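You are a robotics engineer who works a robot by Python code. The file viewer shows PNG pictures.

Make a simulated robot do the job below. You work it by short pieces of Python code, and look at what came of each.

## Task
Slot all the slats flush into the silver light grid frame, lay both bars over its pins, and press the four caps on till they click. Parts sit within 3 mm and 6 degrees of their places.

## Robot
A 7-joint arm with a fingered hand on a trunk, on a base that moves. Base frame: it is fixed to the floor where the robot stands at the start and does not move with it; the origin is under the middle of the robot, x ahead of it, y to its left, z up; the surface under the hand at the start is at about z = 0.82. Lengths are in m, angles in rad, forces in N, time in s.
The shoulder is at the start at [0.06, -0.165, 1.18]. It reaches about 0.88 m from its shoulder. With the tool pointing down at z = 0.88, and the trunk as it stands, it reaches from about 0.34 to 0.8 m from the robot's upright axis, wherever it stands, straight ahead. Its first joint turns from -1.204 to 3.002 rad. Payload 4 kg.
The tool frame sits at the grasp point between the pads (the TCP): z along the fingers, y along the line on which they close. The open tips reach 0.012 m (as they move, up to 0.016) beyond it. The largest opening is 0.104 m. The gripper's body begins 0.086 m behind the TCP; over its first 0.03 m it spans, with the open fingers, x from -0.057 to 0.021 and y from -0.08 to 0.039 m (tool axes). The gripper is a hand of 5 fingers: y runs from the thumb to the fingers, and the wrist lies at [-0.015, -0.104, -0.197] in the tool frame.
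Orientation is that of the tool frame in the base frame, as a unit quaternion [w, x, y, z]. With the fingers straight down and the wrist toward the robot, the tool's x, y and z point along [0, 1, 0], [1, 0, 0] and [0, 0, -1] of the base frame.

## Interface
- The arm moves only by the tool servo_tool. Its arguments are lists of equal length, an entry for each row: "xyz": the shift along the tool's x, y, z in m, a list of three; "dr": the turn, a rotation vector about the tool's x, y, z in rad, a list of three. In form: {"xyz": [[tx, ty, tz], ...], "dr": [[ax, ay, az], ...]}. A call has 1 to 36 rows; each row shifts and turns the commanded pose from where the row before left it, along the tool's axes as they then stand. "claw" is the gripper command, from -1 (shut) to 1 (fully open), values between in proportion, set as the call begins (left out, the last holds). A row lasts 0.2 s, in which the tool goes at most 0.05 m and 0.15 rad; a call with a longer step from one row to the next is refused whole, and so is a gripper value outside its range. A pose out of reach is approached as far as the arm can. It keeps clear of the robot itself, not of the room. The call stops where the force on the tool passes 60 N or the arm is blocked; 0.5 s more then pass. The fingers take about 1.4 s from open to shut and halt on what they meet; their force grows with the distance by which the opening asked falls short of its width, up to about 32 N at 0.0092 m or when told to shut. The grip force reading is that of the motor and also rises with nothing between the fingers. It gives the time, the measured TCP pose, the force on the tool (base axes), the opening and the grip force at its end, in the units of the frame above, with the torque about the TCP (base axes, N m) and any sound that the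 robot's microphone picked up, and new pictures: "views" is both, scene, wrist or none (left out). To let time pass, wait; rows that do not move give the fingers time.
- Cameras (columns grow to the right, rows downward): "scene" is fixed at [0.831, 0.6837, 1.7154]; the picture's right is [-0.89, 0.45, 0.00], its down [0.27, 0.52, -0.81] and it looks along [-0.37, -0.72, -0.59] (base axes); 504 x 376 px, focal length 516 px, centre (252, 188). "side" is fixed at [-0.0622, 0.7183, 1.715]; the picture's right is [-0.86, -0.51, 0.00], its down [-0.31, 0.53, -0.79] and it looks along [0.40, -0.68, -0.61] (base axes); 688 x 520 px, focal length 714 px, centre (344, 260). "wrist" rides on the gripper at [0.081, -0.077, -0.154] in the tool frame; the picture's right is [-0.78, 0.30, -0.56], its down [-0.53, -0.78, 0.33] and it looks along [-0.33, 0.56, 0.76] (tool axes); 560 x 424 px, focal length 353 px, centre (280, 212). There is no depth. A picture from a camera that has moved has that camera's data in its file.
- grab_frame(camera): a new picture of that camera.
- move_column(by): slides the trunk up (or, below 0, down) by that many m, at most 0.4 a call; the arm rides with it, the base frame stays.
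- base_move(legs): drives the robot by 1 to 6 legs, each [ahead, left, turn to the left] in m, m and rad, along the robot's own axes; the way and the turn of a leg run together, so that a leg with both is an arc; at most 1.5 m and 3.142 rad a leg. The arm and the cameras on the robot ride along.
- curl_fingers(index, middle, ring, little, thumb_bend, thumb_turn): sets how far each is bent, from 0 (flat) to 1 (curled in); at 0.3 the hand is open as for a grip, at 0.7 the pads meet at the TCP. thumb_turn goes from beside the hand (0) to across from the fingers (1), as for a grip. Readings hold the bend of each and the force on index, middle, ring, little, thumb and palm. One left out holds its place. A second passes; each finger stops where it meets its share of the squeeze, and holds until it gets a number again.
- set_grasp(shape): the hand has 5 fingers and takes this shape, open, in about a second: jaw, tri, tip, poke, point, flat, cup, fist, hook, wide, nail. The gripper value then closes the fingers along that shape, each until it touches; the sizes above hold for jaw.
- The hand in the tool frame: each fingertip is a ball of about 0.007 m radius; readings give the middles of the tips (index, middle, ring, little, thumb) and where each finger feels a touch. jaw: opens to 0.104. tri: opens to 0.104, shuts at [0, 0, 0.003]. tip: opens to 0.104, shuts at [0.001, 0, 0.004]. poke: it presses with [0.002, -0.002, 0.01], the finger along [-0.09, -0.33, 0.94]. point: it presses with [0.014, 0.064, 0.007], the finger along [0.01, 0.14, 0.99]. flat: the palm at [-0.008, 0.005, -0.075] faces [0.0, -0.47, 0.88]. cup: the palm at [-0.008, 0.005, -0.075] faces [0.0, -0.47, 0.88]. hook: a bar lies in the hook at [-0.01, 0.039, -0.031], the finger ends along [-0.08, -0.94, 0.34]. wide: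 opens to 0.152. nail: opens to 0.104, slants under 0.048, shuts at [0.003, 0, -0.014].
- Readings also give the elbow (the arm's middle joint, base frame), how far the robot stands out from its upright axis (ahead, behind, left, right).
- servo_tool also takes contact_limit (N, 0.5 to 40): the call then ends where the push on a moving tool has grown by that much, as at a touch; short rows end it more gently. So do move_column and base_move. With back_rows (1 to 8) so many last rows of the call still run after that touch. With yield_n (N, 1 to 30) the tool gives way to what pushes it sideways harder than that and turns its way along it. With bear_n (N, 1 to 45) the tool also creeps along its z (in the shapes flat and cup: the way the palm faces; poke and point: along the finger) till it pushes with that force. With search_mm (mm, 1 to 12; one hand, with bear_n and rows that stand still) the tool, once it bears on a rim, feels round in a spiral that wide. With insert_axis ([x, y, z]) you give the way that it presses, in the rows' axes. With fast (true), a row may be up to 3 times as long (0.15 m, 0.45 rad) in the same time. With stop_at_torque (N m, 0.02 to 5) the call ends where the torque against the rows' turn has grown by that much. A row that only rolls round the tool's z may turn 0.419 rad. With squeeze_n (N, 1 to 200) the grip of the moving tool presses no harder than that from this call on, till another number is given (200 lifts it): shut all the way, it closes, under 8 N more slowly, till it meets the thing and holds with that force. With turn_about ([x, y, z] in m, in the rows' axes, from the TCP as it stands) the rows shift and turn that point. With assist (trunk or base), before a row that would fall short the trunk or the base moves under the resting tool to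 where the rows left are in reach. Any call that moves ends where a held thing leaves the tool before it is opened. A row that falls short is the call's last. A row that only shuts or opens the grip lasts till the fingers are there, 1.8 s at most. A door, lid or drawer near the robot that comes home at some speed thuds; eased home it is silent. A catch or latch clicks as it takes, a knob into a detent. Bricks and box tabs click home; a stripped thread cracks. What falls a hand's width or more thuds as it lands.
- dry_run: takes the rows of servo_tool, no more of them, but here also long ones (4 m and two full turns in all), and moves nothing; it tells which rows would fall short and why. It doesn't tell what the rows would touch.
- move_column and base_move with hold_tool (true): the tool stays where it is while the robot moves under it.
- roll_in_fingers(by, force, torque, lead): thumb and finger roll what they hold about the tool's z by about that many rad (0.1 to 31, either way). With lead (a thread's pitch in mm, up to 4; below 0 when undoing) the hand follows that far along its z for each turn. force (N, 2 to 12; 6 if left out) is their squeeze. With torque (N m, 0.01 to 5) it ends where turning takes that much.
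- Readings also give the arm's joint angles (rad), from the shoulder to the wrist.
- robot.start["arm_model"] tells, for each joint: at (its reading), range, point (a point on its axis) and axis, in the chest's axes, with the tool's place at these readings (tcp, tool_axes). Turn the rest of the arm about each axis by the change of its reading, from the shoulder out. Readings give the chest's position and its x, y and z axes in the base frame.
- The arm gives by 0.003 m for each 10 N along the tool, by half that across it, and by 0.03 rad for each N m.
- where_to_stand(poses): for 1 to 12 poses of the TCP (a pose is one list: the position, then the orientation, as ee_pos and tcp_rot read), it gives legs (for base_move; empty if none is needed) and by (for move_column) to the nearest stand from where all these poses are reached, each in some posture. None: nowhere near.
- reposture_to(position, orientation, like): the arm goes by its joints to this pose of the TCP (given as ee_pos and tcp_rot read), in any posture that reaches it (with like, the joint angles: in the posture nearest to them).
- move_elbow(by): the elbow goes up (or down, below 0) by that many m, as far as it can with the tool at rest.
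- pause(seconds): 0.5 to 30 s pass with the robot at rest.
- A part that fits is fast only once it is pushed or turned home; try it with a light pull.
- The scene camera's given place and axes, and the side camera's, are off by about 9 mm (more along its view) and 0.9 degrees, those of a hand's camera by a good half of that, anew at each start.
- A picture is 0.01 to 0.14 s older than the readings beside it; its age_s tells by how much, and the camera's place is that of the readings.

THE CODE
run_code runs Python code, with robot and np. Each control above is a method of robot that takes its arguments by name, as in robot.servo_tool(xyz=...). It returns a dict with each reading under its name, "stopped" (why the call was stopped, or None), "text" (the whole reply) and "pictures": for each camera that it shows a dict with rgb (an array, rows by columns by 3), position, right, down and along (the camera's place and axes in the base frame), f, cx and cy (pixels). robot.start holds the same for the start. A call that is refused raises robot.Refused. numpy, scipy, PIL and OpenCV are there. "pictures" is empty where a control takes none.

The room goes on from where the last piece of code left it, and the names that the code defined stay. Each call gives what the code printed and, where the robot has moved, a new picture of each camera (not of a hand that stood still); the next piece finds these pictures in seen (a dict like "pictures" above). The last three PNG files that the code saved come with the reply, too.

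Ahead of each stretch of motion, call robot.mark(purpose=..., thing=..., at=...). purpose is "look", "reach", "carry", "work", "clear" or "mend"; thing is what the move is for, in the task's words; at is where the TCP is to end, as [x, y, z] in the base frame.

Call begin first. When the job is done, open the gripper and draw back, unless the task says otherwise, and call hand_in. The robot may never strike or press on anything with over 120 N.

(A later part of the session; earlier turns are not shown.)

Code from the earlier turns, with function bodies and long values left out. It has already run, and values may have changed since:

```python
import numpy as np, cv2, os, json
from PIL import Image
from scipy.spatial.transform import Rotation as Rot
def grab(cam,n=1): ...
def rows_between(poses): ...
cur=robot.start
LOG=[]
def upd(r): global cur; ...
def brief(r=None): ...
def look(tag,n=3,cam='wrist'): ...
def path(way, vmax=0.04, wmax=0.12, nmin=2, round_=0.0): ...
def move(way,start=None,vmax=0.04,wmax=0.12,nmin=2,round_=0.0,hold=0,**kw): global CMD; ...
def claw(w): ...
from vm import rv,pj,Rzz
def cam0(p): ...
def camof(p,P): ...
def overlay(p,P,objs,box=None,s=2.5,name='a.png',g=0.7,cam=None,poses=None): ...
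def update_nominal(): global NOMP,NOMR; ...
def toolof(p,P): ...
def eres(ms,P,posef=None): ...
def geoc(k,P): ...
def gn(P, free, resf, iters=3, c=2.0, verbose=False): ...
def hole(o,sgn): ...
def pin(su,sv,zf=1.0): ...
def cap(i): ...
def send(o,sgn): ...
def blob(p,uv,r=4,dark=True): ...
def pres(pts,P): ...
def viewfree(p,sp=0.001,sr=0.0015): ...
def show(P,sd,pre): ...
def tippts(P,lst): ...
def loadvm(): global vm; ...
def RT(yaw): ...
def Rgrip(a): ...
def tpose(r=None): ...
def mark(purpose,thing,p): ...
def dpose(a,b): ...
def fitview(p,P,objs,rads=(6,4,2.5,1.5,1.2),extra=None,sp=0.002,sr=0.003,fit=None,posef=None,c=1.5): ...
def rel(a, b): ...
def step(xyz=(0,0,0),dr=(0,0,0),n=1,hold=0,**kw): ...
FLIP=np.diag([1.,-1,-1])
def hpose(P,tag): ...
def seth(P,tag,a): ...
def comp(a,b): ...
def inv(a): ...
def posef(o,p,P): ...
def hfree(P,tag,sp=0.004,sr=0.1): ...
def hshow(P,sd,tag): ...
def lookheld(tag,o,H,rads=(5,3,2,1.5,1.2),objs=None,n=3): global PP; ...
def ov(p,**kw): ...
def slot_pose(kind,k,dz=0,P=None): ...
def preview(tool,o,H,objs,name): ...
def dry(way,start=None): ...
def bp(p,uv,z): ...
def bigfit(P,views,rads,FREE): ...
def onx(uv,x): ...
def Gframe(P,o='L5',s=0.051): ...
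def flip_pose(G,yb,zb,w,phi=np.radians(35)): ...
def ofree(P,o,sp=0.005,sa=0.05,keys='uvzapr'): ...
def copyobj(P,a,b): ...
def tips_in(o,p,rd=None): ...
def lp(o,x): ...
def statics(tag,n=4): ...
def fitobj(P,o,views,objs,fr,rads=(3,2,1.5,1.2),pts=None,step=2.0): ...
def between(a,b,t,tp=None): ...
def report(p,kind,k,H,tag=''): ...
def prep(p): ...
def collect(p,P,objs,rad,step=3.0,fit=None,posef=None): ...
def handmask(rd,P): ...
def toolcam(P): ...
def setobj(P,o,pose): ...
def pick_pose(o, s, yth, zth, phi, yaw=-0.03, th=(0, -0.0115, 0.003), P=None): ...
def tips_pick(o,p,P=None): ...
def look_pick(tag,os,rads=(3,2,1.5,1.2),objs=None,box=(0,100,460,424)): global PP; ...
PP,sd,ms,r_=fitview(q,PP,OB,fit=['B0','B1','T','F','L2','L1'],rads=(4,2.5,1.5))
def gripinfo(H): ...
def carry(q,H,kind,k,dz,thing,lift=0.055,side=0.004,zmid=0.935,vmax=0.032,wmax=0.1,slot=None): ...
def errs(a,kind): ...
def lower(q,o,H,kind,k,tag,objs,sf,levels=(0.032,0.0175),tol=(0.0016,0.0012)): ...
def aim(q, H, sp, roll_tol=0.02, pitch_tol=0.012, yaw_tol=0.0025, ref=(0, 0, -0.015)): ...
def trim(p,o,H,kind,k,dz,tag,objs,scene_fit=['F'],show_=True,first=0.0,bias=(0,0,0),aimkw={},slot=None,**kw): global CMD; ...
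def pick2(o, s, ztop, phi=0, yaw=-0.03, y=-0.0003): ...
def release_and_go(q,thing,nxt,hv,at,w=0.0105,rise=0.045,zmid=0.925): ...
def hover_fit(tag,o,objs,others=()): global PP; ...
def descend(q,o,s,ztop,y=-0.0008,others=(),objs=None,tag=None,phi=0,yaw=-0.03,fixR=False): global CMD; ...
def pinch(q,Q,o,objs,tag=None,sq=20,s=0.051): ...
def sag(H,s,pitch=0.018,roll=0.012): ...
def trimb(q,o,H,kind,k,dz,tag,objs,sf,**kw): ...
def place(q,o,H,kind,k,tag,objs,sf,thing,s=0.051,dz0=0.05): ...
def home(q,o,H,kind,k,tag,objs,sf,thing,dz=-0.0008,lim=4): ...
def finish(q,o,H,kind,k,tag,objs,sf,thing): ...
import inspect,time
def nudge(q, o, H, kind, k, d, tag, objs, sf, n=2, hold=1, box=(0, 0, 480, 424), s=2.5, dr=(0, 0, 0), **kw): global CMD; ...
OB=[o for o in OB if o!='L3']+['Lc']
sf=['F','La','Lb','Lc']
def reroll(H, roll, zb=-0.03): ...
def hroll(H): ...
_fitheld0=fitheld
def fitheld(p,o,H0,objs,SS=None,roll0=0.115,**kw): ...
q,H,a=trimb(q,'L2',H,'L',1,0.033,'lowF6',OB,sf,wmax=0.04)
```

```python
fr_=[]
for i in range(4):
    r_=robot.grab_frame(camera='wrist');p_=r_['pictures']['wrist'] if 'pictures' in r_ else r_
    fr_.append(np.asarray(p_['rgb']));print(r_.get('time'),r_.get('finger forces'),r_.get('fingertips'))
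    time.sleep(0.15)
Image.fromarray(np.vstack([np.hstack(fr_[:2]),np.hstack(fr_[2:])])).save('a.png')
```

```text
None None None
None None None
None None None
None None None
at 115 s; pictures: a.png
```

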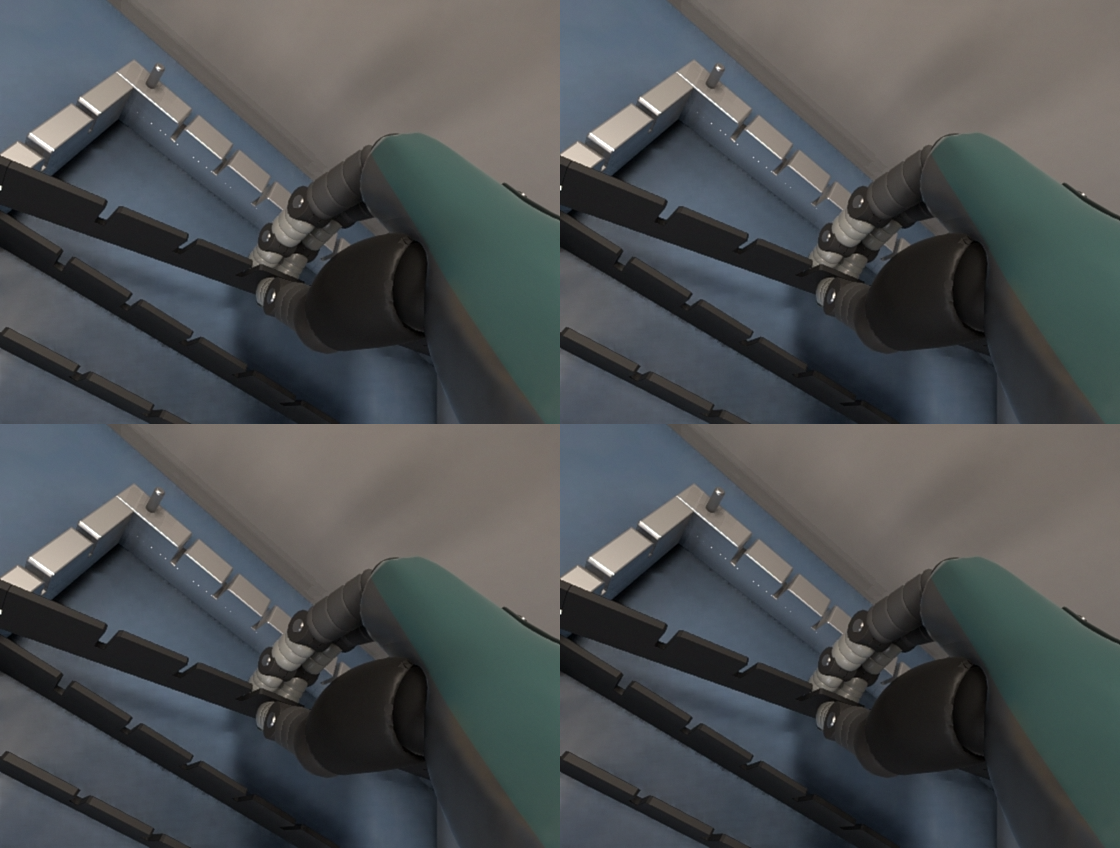

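```python
r_=robot.grab_frame(camera='wrist');print({k:v for k,v in r_.items() if k not in('pictures',)}); print({k:v for k,v in r_['pictures']['wrist'].items() if k!='rgb'} if 'pictures' in r_ else '')
def reyaw(H,yaw,s):
    e=Rot.from_matrix(H[1]@FLIP.T).as_euler('xyz');g=H[0]+H[1]@[s,0,-0.009]
    R=Rot.from_euler('xyz',[e[0],e[1],yaw]).as_matrix()@FLIP
    return g-R@[s,0,-0.009],R
q=look('lowF6b');SS=statics('lowF6b',2)
H0=hpose(PP,'hovF6')
for yw in (-0.17,-0.2):
    H=fitheld(q,'L2',reyaw(H0,yw,0.0517),OB,SS,rads=(9,7,5,4,3,2,1.5,1.2),scene_fit=sf);gripinfo(H);a=report(q,'L',1,H)
ov(q,objs=OB,box=(0,0,480,424),s=2.5,name='a.png');ov(SS['side'],objs=OB,box=(400,90,620,240),s=5,name='b.png')
```

```text
{'stopped': None, 'text': 'taken', 'taken': ''}
{'position': array([ 0.3684, -0.5763,  1.022 ]), 'right': array([-0.0289, -0.7967,  0.6036]), 'down': array([-0.8778, -0.2687, -0.3966]), 'along': array([ 0.4782, -0.5414, -0.6916]), 'f': 353.0, 'cx': 280.0, 'cy': 212.0, 'age_s': 0.114}
lowF6b in hand: x=-50.73±0.08 y=11.44±0.18 z=-0.23±0.44 roll=101.79±2.23 pitch=102.18±4.08 yaw=-209.09±1.56
  view 0.1±0.2 0.3±0.1 1.7±0.1 7.0±0.8 5.3±0.9 2.0±0.5 | vis-cmd (array([-0.02,  1.66, -0.65]), array([0. , 2.7, 2.4])) {'L2wr': 255, 'Fwr': 231, 'Lbwr': 119, 'Lcwr': 178, 'L2sc': 26, 'L2si': 48} med 0.33
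  pinch point in part frame (s, side, height) [51.4 -0.2 -8.5]
  vs slot: centre [  2.11 -17.27  28.13] rpy [ -2.5 -58.9 300.3] tab bottoms +x [169.64  34.56  23.45] -x [-163.71  -68.65    2.87]
lowF6b in hand: x=-50.73±0.08 y=11.44±0.18 z=-0.23±0.44 roll=101.79±2.23 pitch=102.18±4.08 yaw=-209.09±1.56
  view 0.1±0.2 0.3±0.1 1.7±0.1 7.0±0.8 5.3±0.9 2.0±0.5 | vis-cmd (array([-0.02,  1.66, -0.65]), array([0. , 2.7, 2.4])) {'L2wr': 255, 'Fwr': 231, 'Lbwr': 119, 'Lcwr': 178, 'L2sc': 26, 'L2si': 48} med 0.33
  pinch point in part frame (s, side, height) [51.4 -0.2 -8.5]
  vs slot: centre [  2.11 -17.27  28.13] rpy [ -2.5 -58.9 300.3] tab bottoms +x [169.64  34.56  23.45] -x [-163.71  -68.66    2.86]
at 115 s; pictures: a.png, b.png
```

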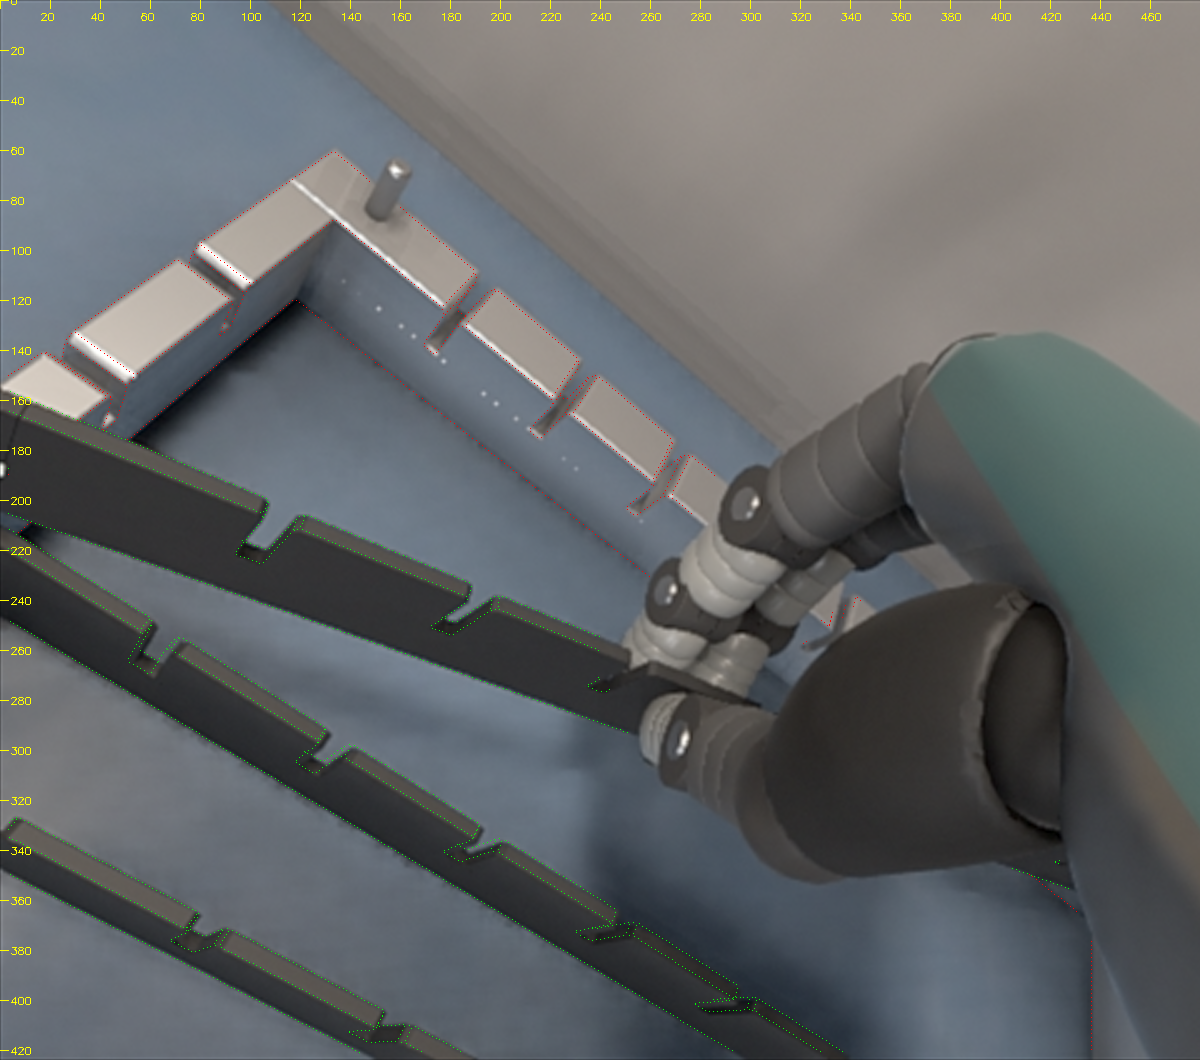

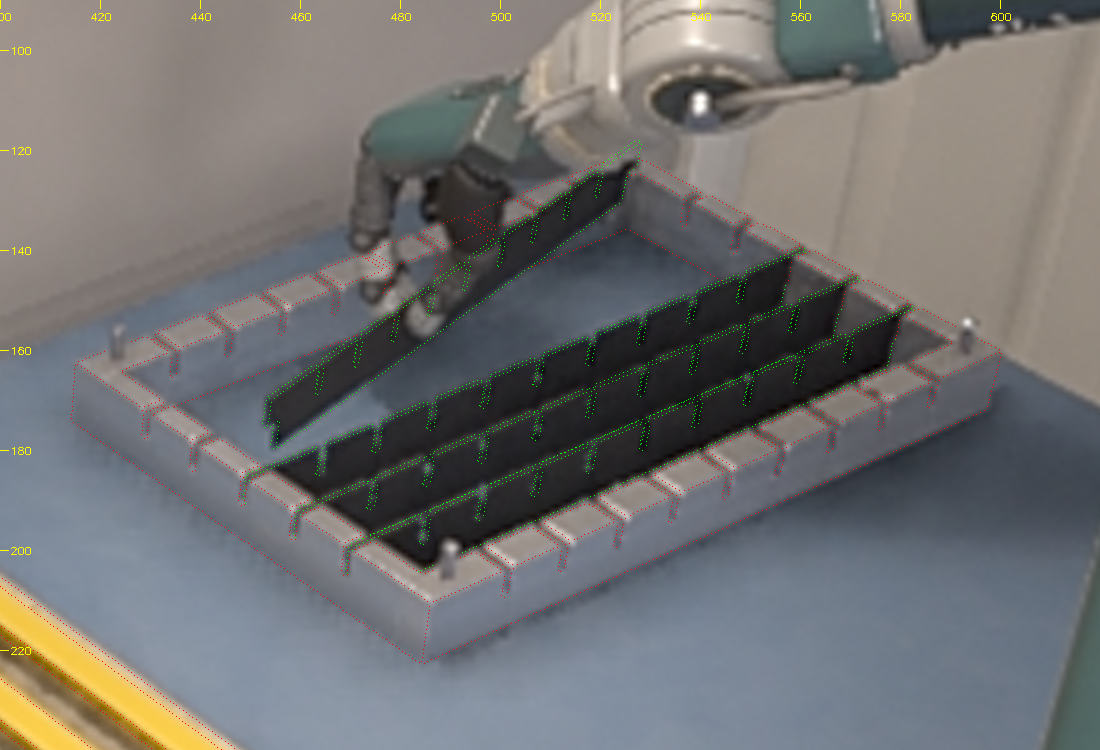

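```python
fr_=[]
for i in range(2):
    r=upd(robot.pause(seconds=0.5));print(r['time'],r['finger forces'],r['bend'],np.round(np.array(r['fingertips'])[[0,1,4]]*1000,1).tolist(),r['force'],r['wrist_torque'],r['touch'])
    fr_.append(np.asarray(grab('wrist',1)['rgb']).astype(np.uint8))
Image.fromarray(np.hstack(fr_)).save('a.png')
```

```text
115.1 [7.7, 9.9, 0.0, 0.0, 17.4, 0.0] [0.71, 0.7, 1.0, 1.0, 0.7, 1.0] [[9.4, 3.3, 2.9], [-7.5, 6.9, 4.0], [-2.6, -7.4, 1.6]] [0.7, 0.1, -0.2] [0.03, 0.01, 0.02] [[0.0088, -0.0011, 0.0014], [-0.0081, 0.0023, 0.0032], None, None, [-0.0014, -0.0025, 0.0037]]
115.6 [8.0, 10.0, 0.1, 0.0, 18.2, 0.0] [0.71, 0.7, 1.0, 1.0, 0.7, 1.0] [[10.2, 4.0, 3.3], [-7.5, 6.9, 4.0], [-1.4, -7.1, 2.4]] [0.1, 0.3, 0.2] [0.03, -0.02, -0.01] [[0.0091, -0.0009, 0.0023], [-0.0081, 0.0023, 0.0029], None, None, [-0.0001, -0.0017, 0.0028]]
at 116 s; pictures: scene, wrist, side, a.png
```

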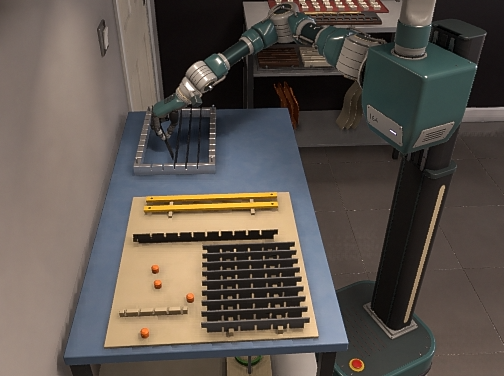

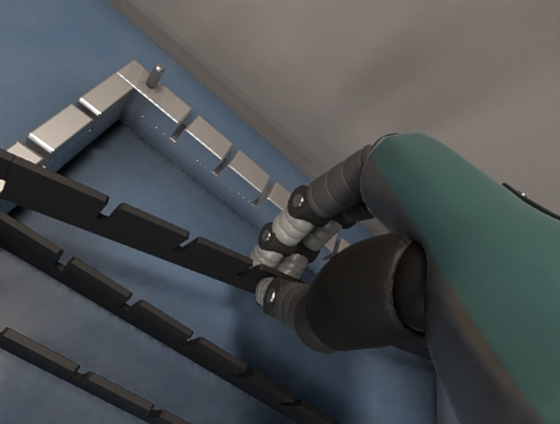

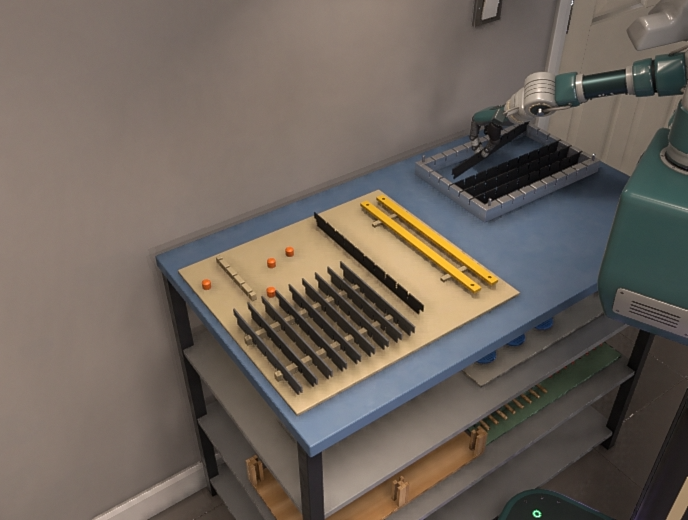

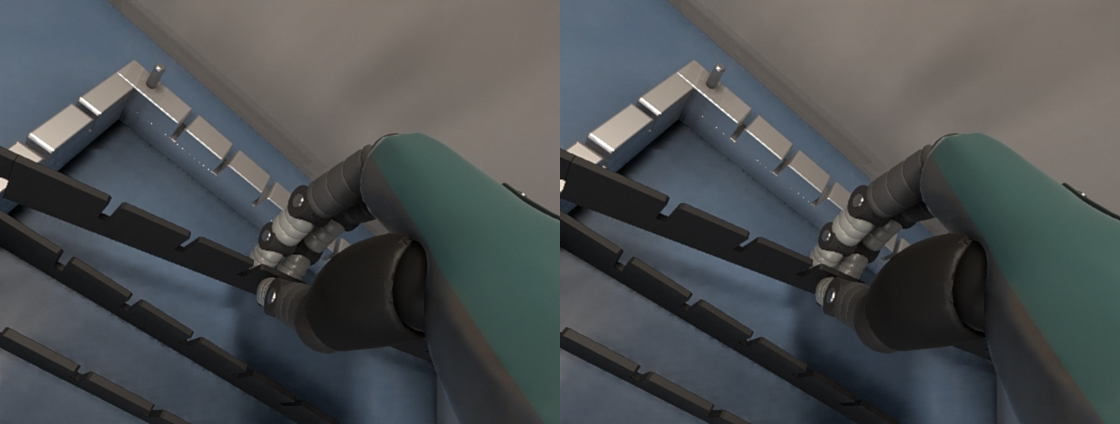

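```python
q=look('lowF6c');SS=statics('lowF6c',2)
H=fitheld(q,'L2',reyaw(H,-0.18,0.0517),OB,SS,rads=(9,7,5,4,3,2,1.5,1.2),scene_fit=sf);gripinfo(H);a=report(q,'L',1,H)
ov(q,objs=OB,box=(0,0,480,424),s=2.5,name='a.png');ov(SS['side'],objs=OB,box=(400,90,620,240),s=5,name='b.png')
for L_ in LOG:
    if L_['grip_force']>10: print(L_['time'],L_['grip_force'],L_['finger forces'][:2],np.round(np.array(L_['fingertips'])[[0,1,4]]*1000,1).tolist())
```

```text
lowF6c in hand: x=-50.85±0.06 y=10.44±0.18 z=-0.28±0.45 roll=94.47±1.64 pitch=107.90±3.21 yaw=-192.98±1.27
  view -0.1±0.2 0.3±0.1 1.7±0.1 7.1±0.8 4.7±0.9 1.9±0.5 | vis-cmd (array([-0.14,  1.65, -0.54]), array([0.4, 2.3, 2.4])) {'L2wr': 268, 'Fwr': 222, 'Lbwr': 119, 'Lcwr': 177, 'L2sc': 23, 'L2si': 49} med 0.34
  pinch point in part frame (s, side, height) [51.3 -0.3 -8.9]
  vs slot: centre [  2.02 -16.27  28.21] rpy [-10.8 -65.8 284.9] tab bottoms +x [170.39  32.88  24.74] -x [-164.37  -65.17    1.75]
12.4 12.1 [0.1, 0.1] [[7.8, 9.0, 3.0], [-9.2, 10.5, 2.9], [0.3, -9.1, 1.8]]
13.7 20.0 [8.4, 6.4] [[9.1, 7.2, 3.1], [-9.6, 7.7, 2.1], [1.3, -5.1, 1.0]]
15.2 20.1 [8.5, 6.4] [[9.1, 7.2, 3.1], [-9.6, 7.7, 2.1], [1.3, -5.1, 1.0]]
17.8 15.1 [0.0, 0.1] [[8.7, 4.3, 5.3], [-8.0, 5.0, 3.8], [-0.3, -3.9, 2.9]]
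35.5 20.1 [10.1, 8.7] [[11.0, 6.1, 3.9], [-7.4, 6.3, 3.1], [-0.6, -5.6, 3.2]]
37.7 19.8 [9.6, 9.4] [[9.5, 5.2, 3.7], [-8.7, 7.7, 4.4], [-0.6, -5.6, 3.2]]
41.0 19.9 [9.8, 8.8] [[9.5, 5.2, 3.7], [-8.7, 7.7, 4.4], [-0.6, -5.6, 3.2]]
42.2 19.7 [10.2, 8.6] [[9.5, 5.2, 3.7], [-8.7, 7.7, 4.4], [1.0, -6.3, 2.7]]
43.0 19.8 [10.1, 8.5] [[9.5, 5.2, 3.7], [-8.7, 7.7, 4.4], [1.0, -6.3, 2.7]]
44.4 20.5 [10.1, 8.5] [[10.4, 4.9, 3.8], [-8.7, 7.7, 4.4], [1.0, -6.3, 2.7]]
46.6 20.0 [10.4, 9.0] [[9.3, 4.3, 4.3], [-8.7, 7.7, 4.4], [1.0, -6.3, 2.7]]
57.7 20.3 [8.5, 10.3] [[8.9, 5.2, 3.5], [-5.4, 4.8, 3.3], [0.2, -7.2, 2.2]]
60.0 20.3 [8.5, 9.3] [[8.2, 5.4, 4.7], [-6.7, 4.9, 3.0], [0.2, -7.2, 2.2]]
64.3 19.6 [8.1, 10.3] [[9.7, 5.1, 4.0], [-6.7, 4.9, 3.0], [1.4, -6.7, 2.0]]
65.8 20.1 [8.2, 10.3] [[9.7, 5.1, 4.0], [-6.7, 4.9, 3.0], [1.4, -6.7, 2.0]]
67.0 19.9 [8.1, 10.2] [[9.7, 5.1, 4.0], [-6.7, 4.9, 3.0], [1.4, -6.7, 2.0]]
68.8 20.2 [7.4, 10.0] [[9.7, 5.1, 4.0], [-6.7, 4.4, 3.8], [1.4, -6.7, 2.0]]
78.8 20.2 [7.8, 10.6] [[6.6, 4.9, 3.8], [-5.7, 4.9, 2.9], [0.0, -7.3, 3.1]]
80.3 19.9 [8.0, 10.9] [[6.6, 4.9, 3.8], [-5.7, 4.9, 2.9], [0.0, -7.3, 3.1]]
85.0 20.3 [9.4, 9.4] [[9.5, 6.0, 4.1], [-10.1, 5.1, 3.7], [0.0, -7.3, 3.1]]
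86.7 20.0 [8.4, 9.8] [[9.6, 5.1, 3.9], [-8.4, 4.4, 3.2], [0.0, -7.3, 3.1]]
88.5 19.7 [6.9, 11.4] [[6.9, 4.7, 3.6], [-6.1, 5.1, 3.1], [-0.7, -7.5, 1.7]]
89.7 20.0 [8.6, 9.6] [[8.6, 5.3, 4.0], [-7.9, 4.9, 3.5], [-1.1, -7.0, 2.5]]
91.6 20.1 [7.6, 10.9] [[8.6, 5.3, 4.0], [-7.9, 4.9, 3.5], [-0.4, -6.7, 2.1]]
93.2 19.7 [6.8, 10.8] [[8.9, 4.6, 4.4], [-7.1, 4.9, 3.5], [0.3, -7.8, 2.4]]
94.6 19.7 [7.4, 11.3] [[8.9, 4.6, 4.4], [-7.1, 4.9, 3.5], [0.1, -7.3, 2.2]]
95.6 20.2 [7.4, 11.3] [[8.9, 4.6, 4.4], [-8.0, 4.9, 3.1], [0.1, -7.3, 2.2]]
96.6 20.0 [6.8, 11.8] [[8.9, 4.6, 4.4], [-8.0, 4.9, 3.1], [0.2, -7.5, 2.9]]
106.9 19.5 [8.4, 9.9] [[8.0, 6.3, 3.7], [-5.8, 6.3, 2.6], [0.2, -6.3, 2.3]]
108.3 19.6 [8.4, 9.6] [[8.7, 4.9, 3.6], [-6.6, 5.9, 2.9], [1.2, -6.0, 2.1]]
112.6 19.9 [9.9, 8.1] [[5.3, 6.6, 2.8], [-12.8, 5.1, 3.8], [-0.9, -5.7, 1.6]]
114.6 20.3 [7.9, 9.3] [[10.5, 3.3, 3.1], [-7.5, 6.9, 4.0], [-2.6, -7.4, 1.6]]
115.1 20.0 [7.7, 9.9] [[9.4, 3.3, 2.9], [-7.5, 6.9, 4.0], [-2.6, -7.4, 1.6]]
115.6 20.3 [8.0, 10.0] [[10.2, 4.0, 3.3], [-7.5, 6.9, 4.0], [-1.4, -7.1, 2.4]]
at 116 s; pictures: a.png, b.png
```

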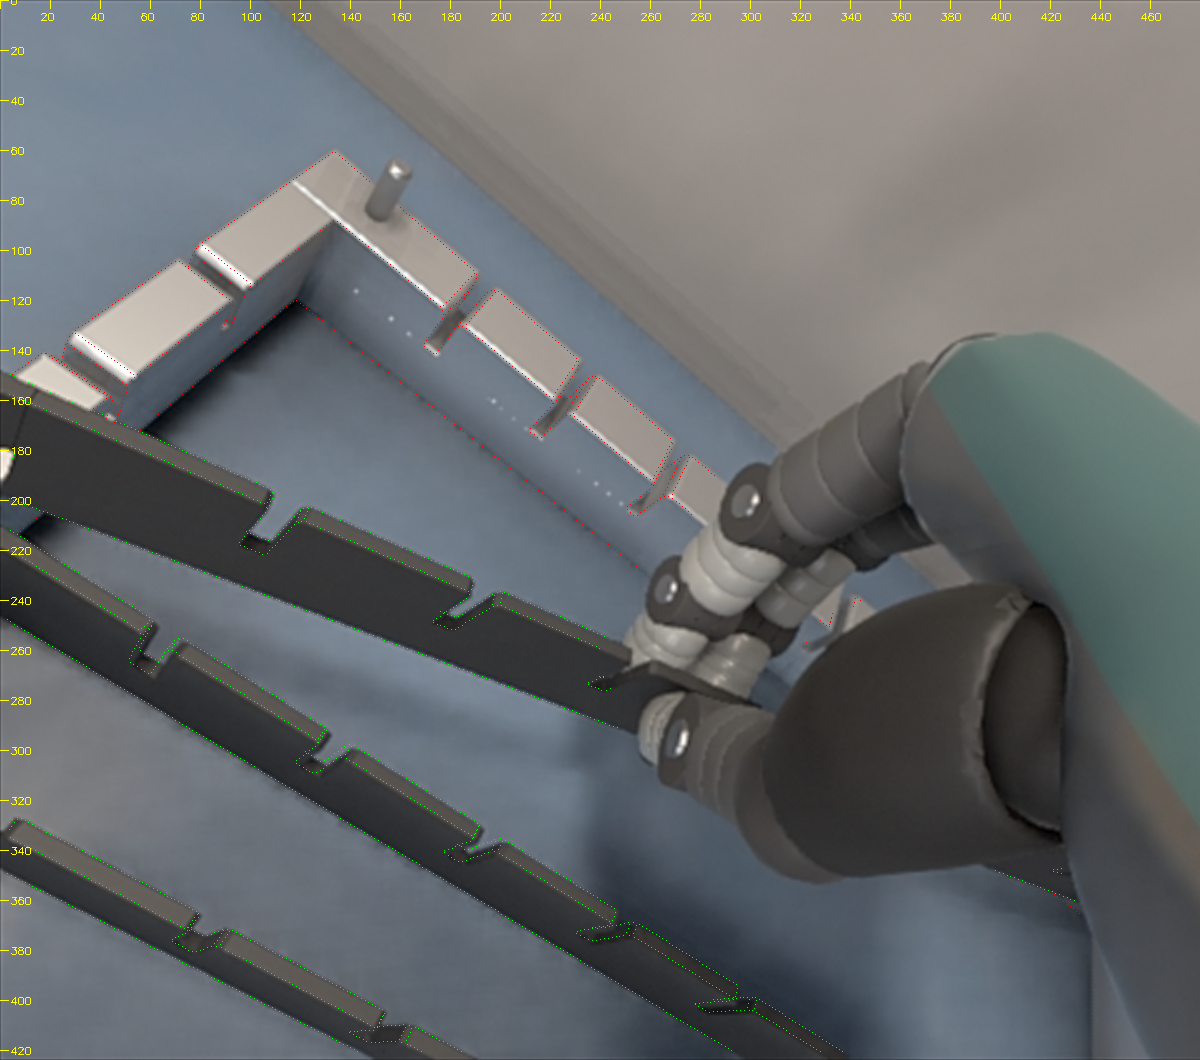

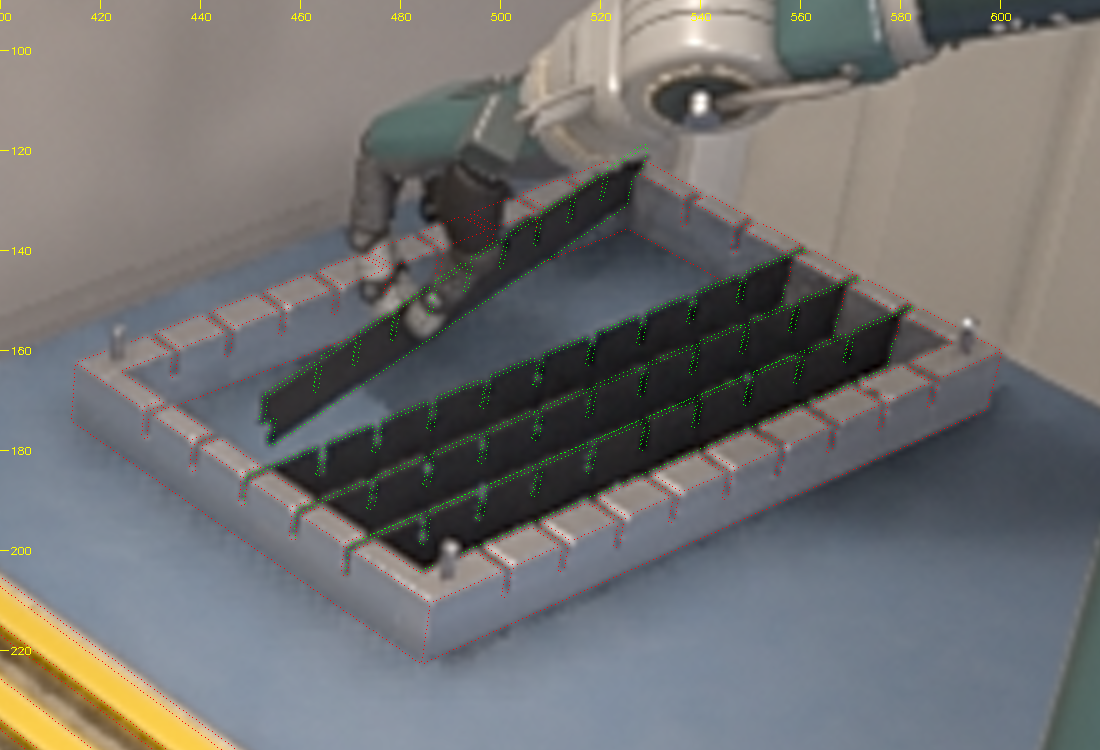

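```python
def about_pinch(q,H,w_part=(0,0,0),w_world=(0,0,0),d=(0,0,0)):
    now=toolof(q,PP);part=comp(now,H);g=now[0]+now[1]@[0,0,0.003]
    R=rv(np.array(w_world,float))@rv(part[1]@np.array(w_part,float))
    return now,(g+np.array(d)+R@(now[0]-g),R@now[1])
mark('mend','fourth long slat',comp(slot_pose('L',1,0.033),inv(H0))[0])
now,tg=about_pinch(q,H,(0,0.05,0),(0,0,-0.04),(0,0,0.002))
r=move([tg],start=now,vmax=0.005,wmax=0.016,hold=1);print(r['finger forces'],np.round(np.array(r['fingertips'])[[0,1,4]]*1000,1).tolist())
def tipyaw(r=None):
    f=np.array((r or cur)['fingertips']);return (f[0,1]-f[1,1])/(f[0,0]-f[1,0])
def refit(tag,o,H,kind,k,objs,sf,s,show=True):
    q=look(tag);SS=statics(tag,2);best=None
    y0=Rot.from_matrix(H[1]@FLIP.T).as_euler('xyz')[2];yt=tipyaw()
    starts=[y0] if abs(y0-yt)<0.035 else [y0,(y0+yt)/2,yt]
    for yw in starts:
        H2=fitheld(q,o,reyaw(H,yw,s),objs,SS,rads=(9,7,5,4,3,2,1.5,1.2),scene_fit=sf,quiet=True)
        ms=collect(q,PP,objs,1.2,fit=[o],step=2.0,posef=posef);sc=np.sum(np.abs(eres(ms,PP,posef))<0.6)
        if best is None or sc>best[0]: best=(sc,H2)
    H=fitheld(q,o,best[1],objs,SS,rads=(2,1.5,1.2),scene_fit=sf);gripinfo(H);a=report(q,kind,k,H)
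    if show: ov(q,objs=objs,box=(0,0,480,424),s=2.5,name='a.png')
    return q,H,a
q,H,a=refit('lowF6d','L2',H,'L',1,OB,sf,0.0513)
```

```text
t 118.1 uvz [0.4559 0.6662 0.8823] yaw 2.25 F [-0.4, 0.8, -0.4] Tq [0.04, 0.0, -0.03] w 0.001 gf 20.1 stop None {}
[11.0, 7.6, 0.0, 0.0, 18.8, 0.0] [[9.5, 6.5, 3.0], [-13.1, 4.5, 2.4], [0.9, -7.1, 3.2]]
  refit: roll -19 (264) -> 74 (219)
  refit: roll -19 (264) -> 74 (219)
lowF6d in hand: x=-51.58±0.05 y=4.96±0.19 z=-1.07±0.41 roll=73.56±1.68 pitch=76.92±2.53 yaw=-83.07±1.11
  view 0.0±0.2 0.6±0.1 0.7±0.1 4.6±0.8 5.5±0.9 1.6±0.5 | vis-cmd (array([-0.36, -0.7 ,  0.29]), array([-1.1,  5.8, -1.6])) {'L2wr': 319, 'Fwr': 230, 'Lbwr': 114, 'Lcwr': 183, 'L2sc': 30, 'L2si': 65} med 0.33
  pinch point in part frame (s, side, height) [51.3  0.1 -8.1]
  vs slot: centre [ 1.19 -7.89 32.95] rpy [-40.7  -2.9 130.6] tab bottoms +x [174.61  14.28  18.47] -x [-171.98  -31.26   17.45]
at 118 s; pictures: scene, wrist, side, a.png
```

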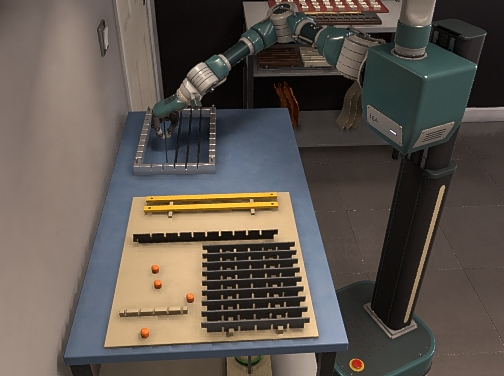

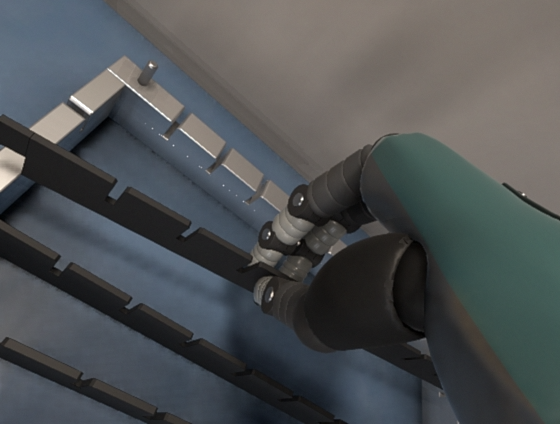

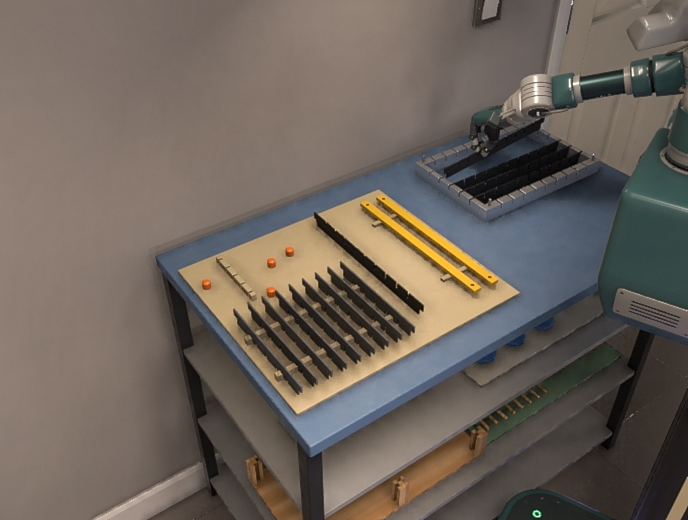

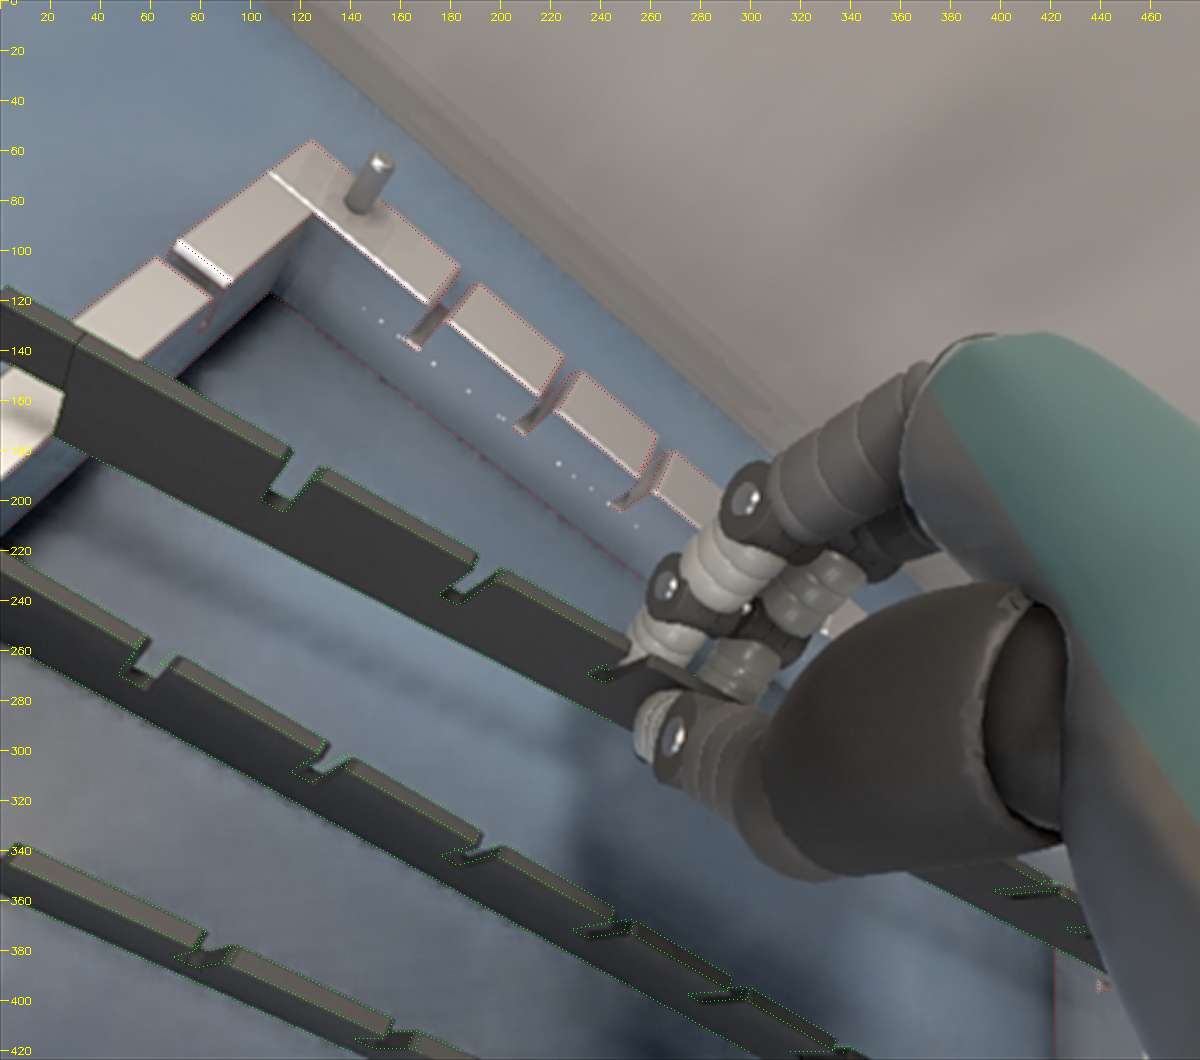

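```python
Hm=reyaw(H,-0.01,0.0513)
now,tg=aim(q,Hm,slot_pose('L',1,0.0135),roll_tol=0.1)
print(dpose(tg,now))
w1=(np.r_[tg[0][:2],now[0][2]-0.001],tg[1])
ps=[now,w1]+path([w1,tg],0.005,0.12)[1:];xyz,dr=rows_between(ps);xyz+=[[0.,0.,0.]]*2;dr+=[[0.,0.,0.]]*2
r=upd(robot.servo_tool(xyz=xyz,dr=dr,contact_limit=5));CMD=tg;brief();print(r['finger forces'],np.round(np.array(r['fingertips'])[[0,1,4]]*1000,1).tolist())
q,H,a=refit('lowF6e','L2',H,'L',1,OB,sf,0.0513)
```

```text
(array([  0.89,  -1.82, -19.03]), array([  0.1,   0.1, -58.3]))
t 120.1 uvz [0.458  0.6657 0.8669] yaw -0.96 F [0.3, -1.2, -0.5] Tq [0.02, 0.0, 0.02] w 0.0004 gf 19.9 stop stopped in row 7: the force on the tool changed by as much as was asked; the commanded pose now lies on the row's line, as far along as the tool got {}
[9.9, 8.0, 0.0, 0.0, 17.8, 0.1] [[8.8, 5.0, 3.9], [-7.9, 4.0, 2.0], [2.2, -7.2, 2.4]]
  refit: roll 48 (269) -> 47 (264)
  refit: roll 48 (269) -> 48 (266)
  refit: roll 50 (275) -> 49 (281)
  refit: roll 50 (275) -> 49 (281)
lowF6e in hand: x=-49.56±0.05 y=-5.12±0.10 z=-4.65±0.17 roll=49.97±1.50 pitch=37.12±1.34 yaw=97.85±0.71
  view 0.6±0.2 0.5±0.1 2.9±0.1 3.6±0.7 4.7±0.9 1.8±0.4 | vis-cmd (array([1.26, 1.84, 4.45]), array([-6. , -1.5,  4.9])) {'L2wr': 368, 'Fwr': 247, 'Lbwr': 114, 'Lcwr': 203, 'L2sc': 21, 'L2si': 82} med 0.32
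  pinch point in part frame (s, side, height) [49.5 -0.7 -9.5]
  vs slot: centre [ 1.09  5.19 20.68] rpy [ -69.9   17.1 -106.7] tab bottoms +x [174.49 -14.44   2.74] -x [-173.04   22.78    8.7 ]
at 120 s; pictures: scene, wrist, side, a.png
```

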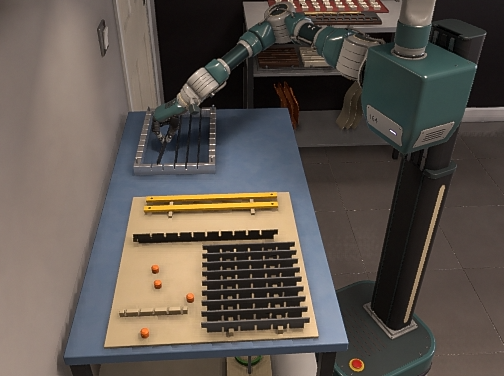

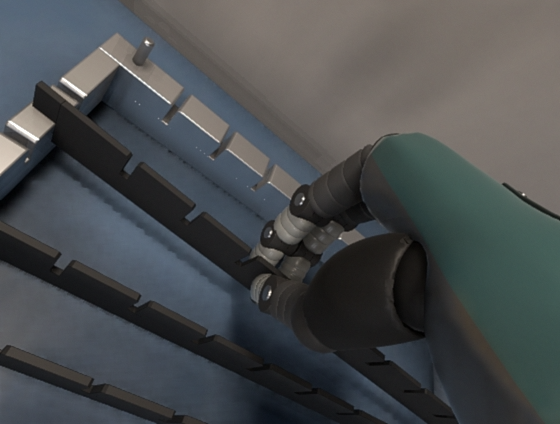

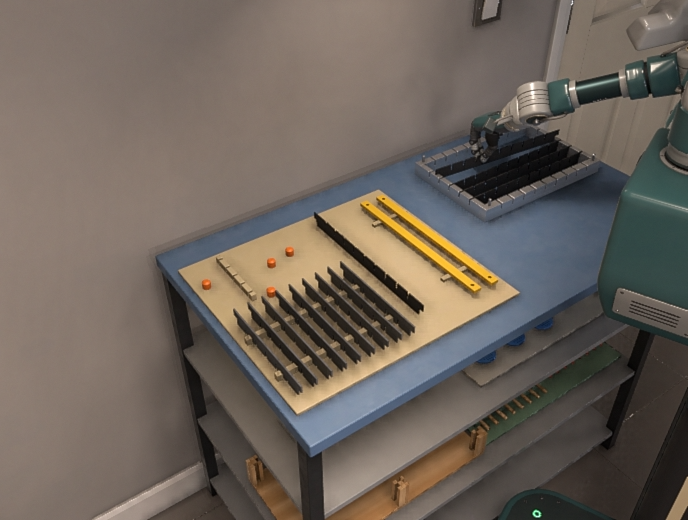

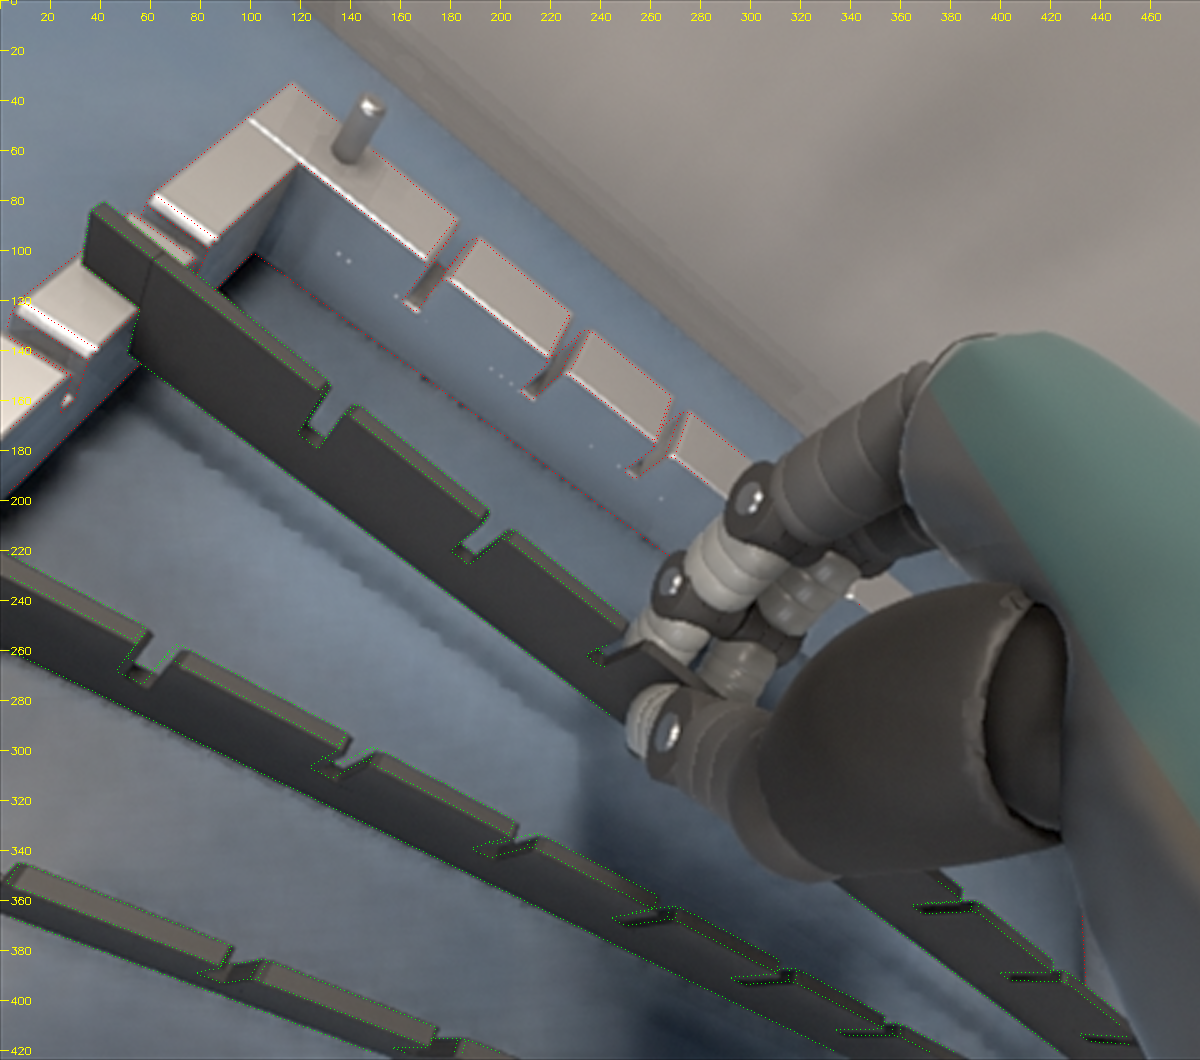

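```python
now=toolof(q,PP);sp=slot_pose('L',1);part=comp(now,H);g=rel(sp,(part[0]+part[1]@[0.0495,0,-0.015],part[1]))[0];print('pinch vs slot',g*1000)
d=np.array([0.0500-g[0],-g[1],-0.0015-g[2]]);print(d*1000)
dd=sp[1]@d;r=step(now[1].T@dd,n=5,hold=2);CMD=(now[0]+dd,now[1]);print(r['finger forces'],np.round(np.array(r['fingertips'])[[0,1,4]]*1000,1).tolist(),tipyaw())
q,H,a=refit('lowF6f','L2',H,'L',1,OB,sf,0.050)
```

```text
pinch vs slot [49.93612129 -1.10054384  4.8778788 ]
[ 0.06387871  1.10054384 -6.3778788 ]
t 121.5 uvz [0.4584 0.6628 0.8609] yaw -0.89 F [-0.5, -0.2, 0.7] Tq [-0.02, 0.02, 0.01] w 0.0008 gf 19.6 stop None {}
[10.4, 8.4, 0.0, 0.1, 18.4, 0.0] [[9.4, 6.1, 3.4], [-7.9, 6.2, 3.0], [0.8, -6.7, 1.2]] -0.005780346820809213
  refit: roll 49 (283) -> 49 (286)
  refit: roll 49 (283) -> 49 (286)
  refit: roll 49 (283) -> 49 (286)
  refit: roll 49 (283) -> 49 (286)
  refit: roll 49 (291) -> 49 (291)
  refit: roll 49 (291) -> 49 (290)
  refit: roll 51 (300) -> 51 (299)
  refit: roll 51 (300) -> 51 (299)
lowF6f in hand: x=-50.58±0.05 y=-0.71±0.12 z=-2.99±0.22 roll=51.12±1.48 pitch=72.00±1.57 yaw=15.93±0.78
  view 0.6±0.2 0.0±0.1 2.7±0.1 3.3±0.7 1.2±1.0 2.3±0.5 | vis-cmd (array([ 0.35, -2.26,  1.71]), array([ 2.3, -2.2, -0.7])) {'L2wr': 373, 'Fwr': 259, 'Lbwr': 137, 'Lcwr': 210, 'L2sc': 21, 'L2si': 82} med 0.3
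  pinch point in part frame (s, side, height) [50.  -0.4 -9.6]
  vs slot: centre [-0.35  4.03 15.05] rpy [-66.3  -5.8 -22. ] tab bottoms +x [174.46  -0.81   1.1 ] -x [-175.02    6.89   -0.94]
at 122 s; pictures: scene, wrist, side, a.png
```

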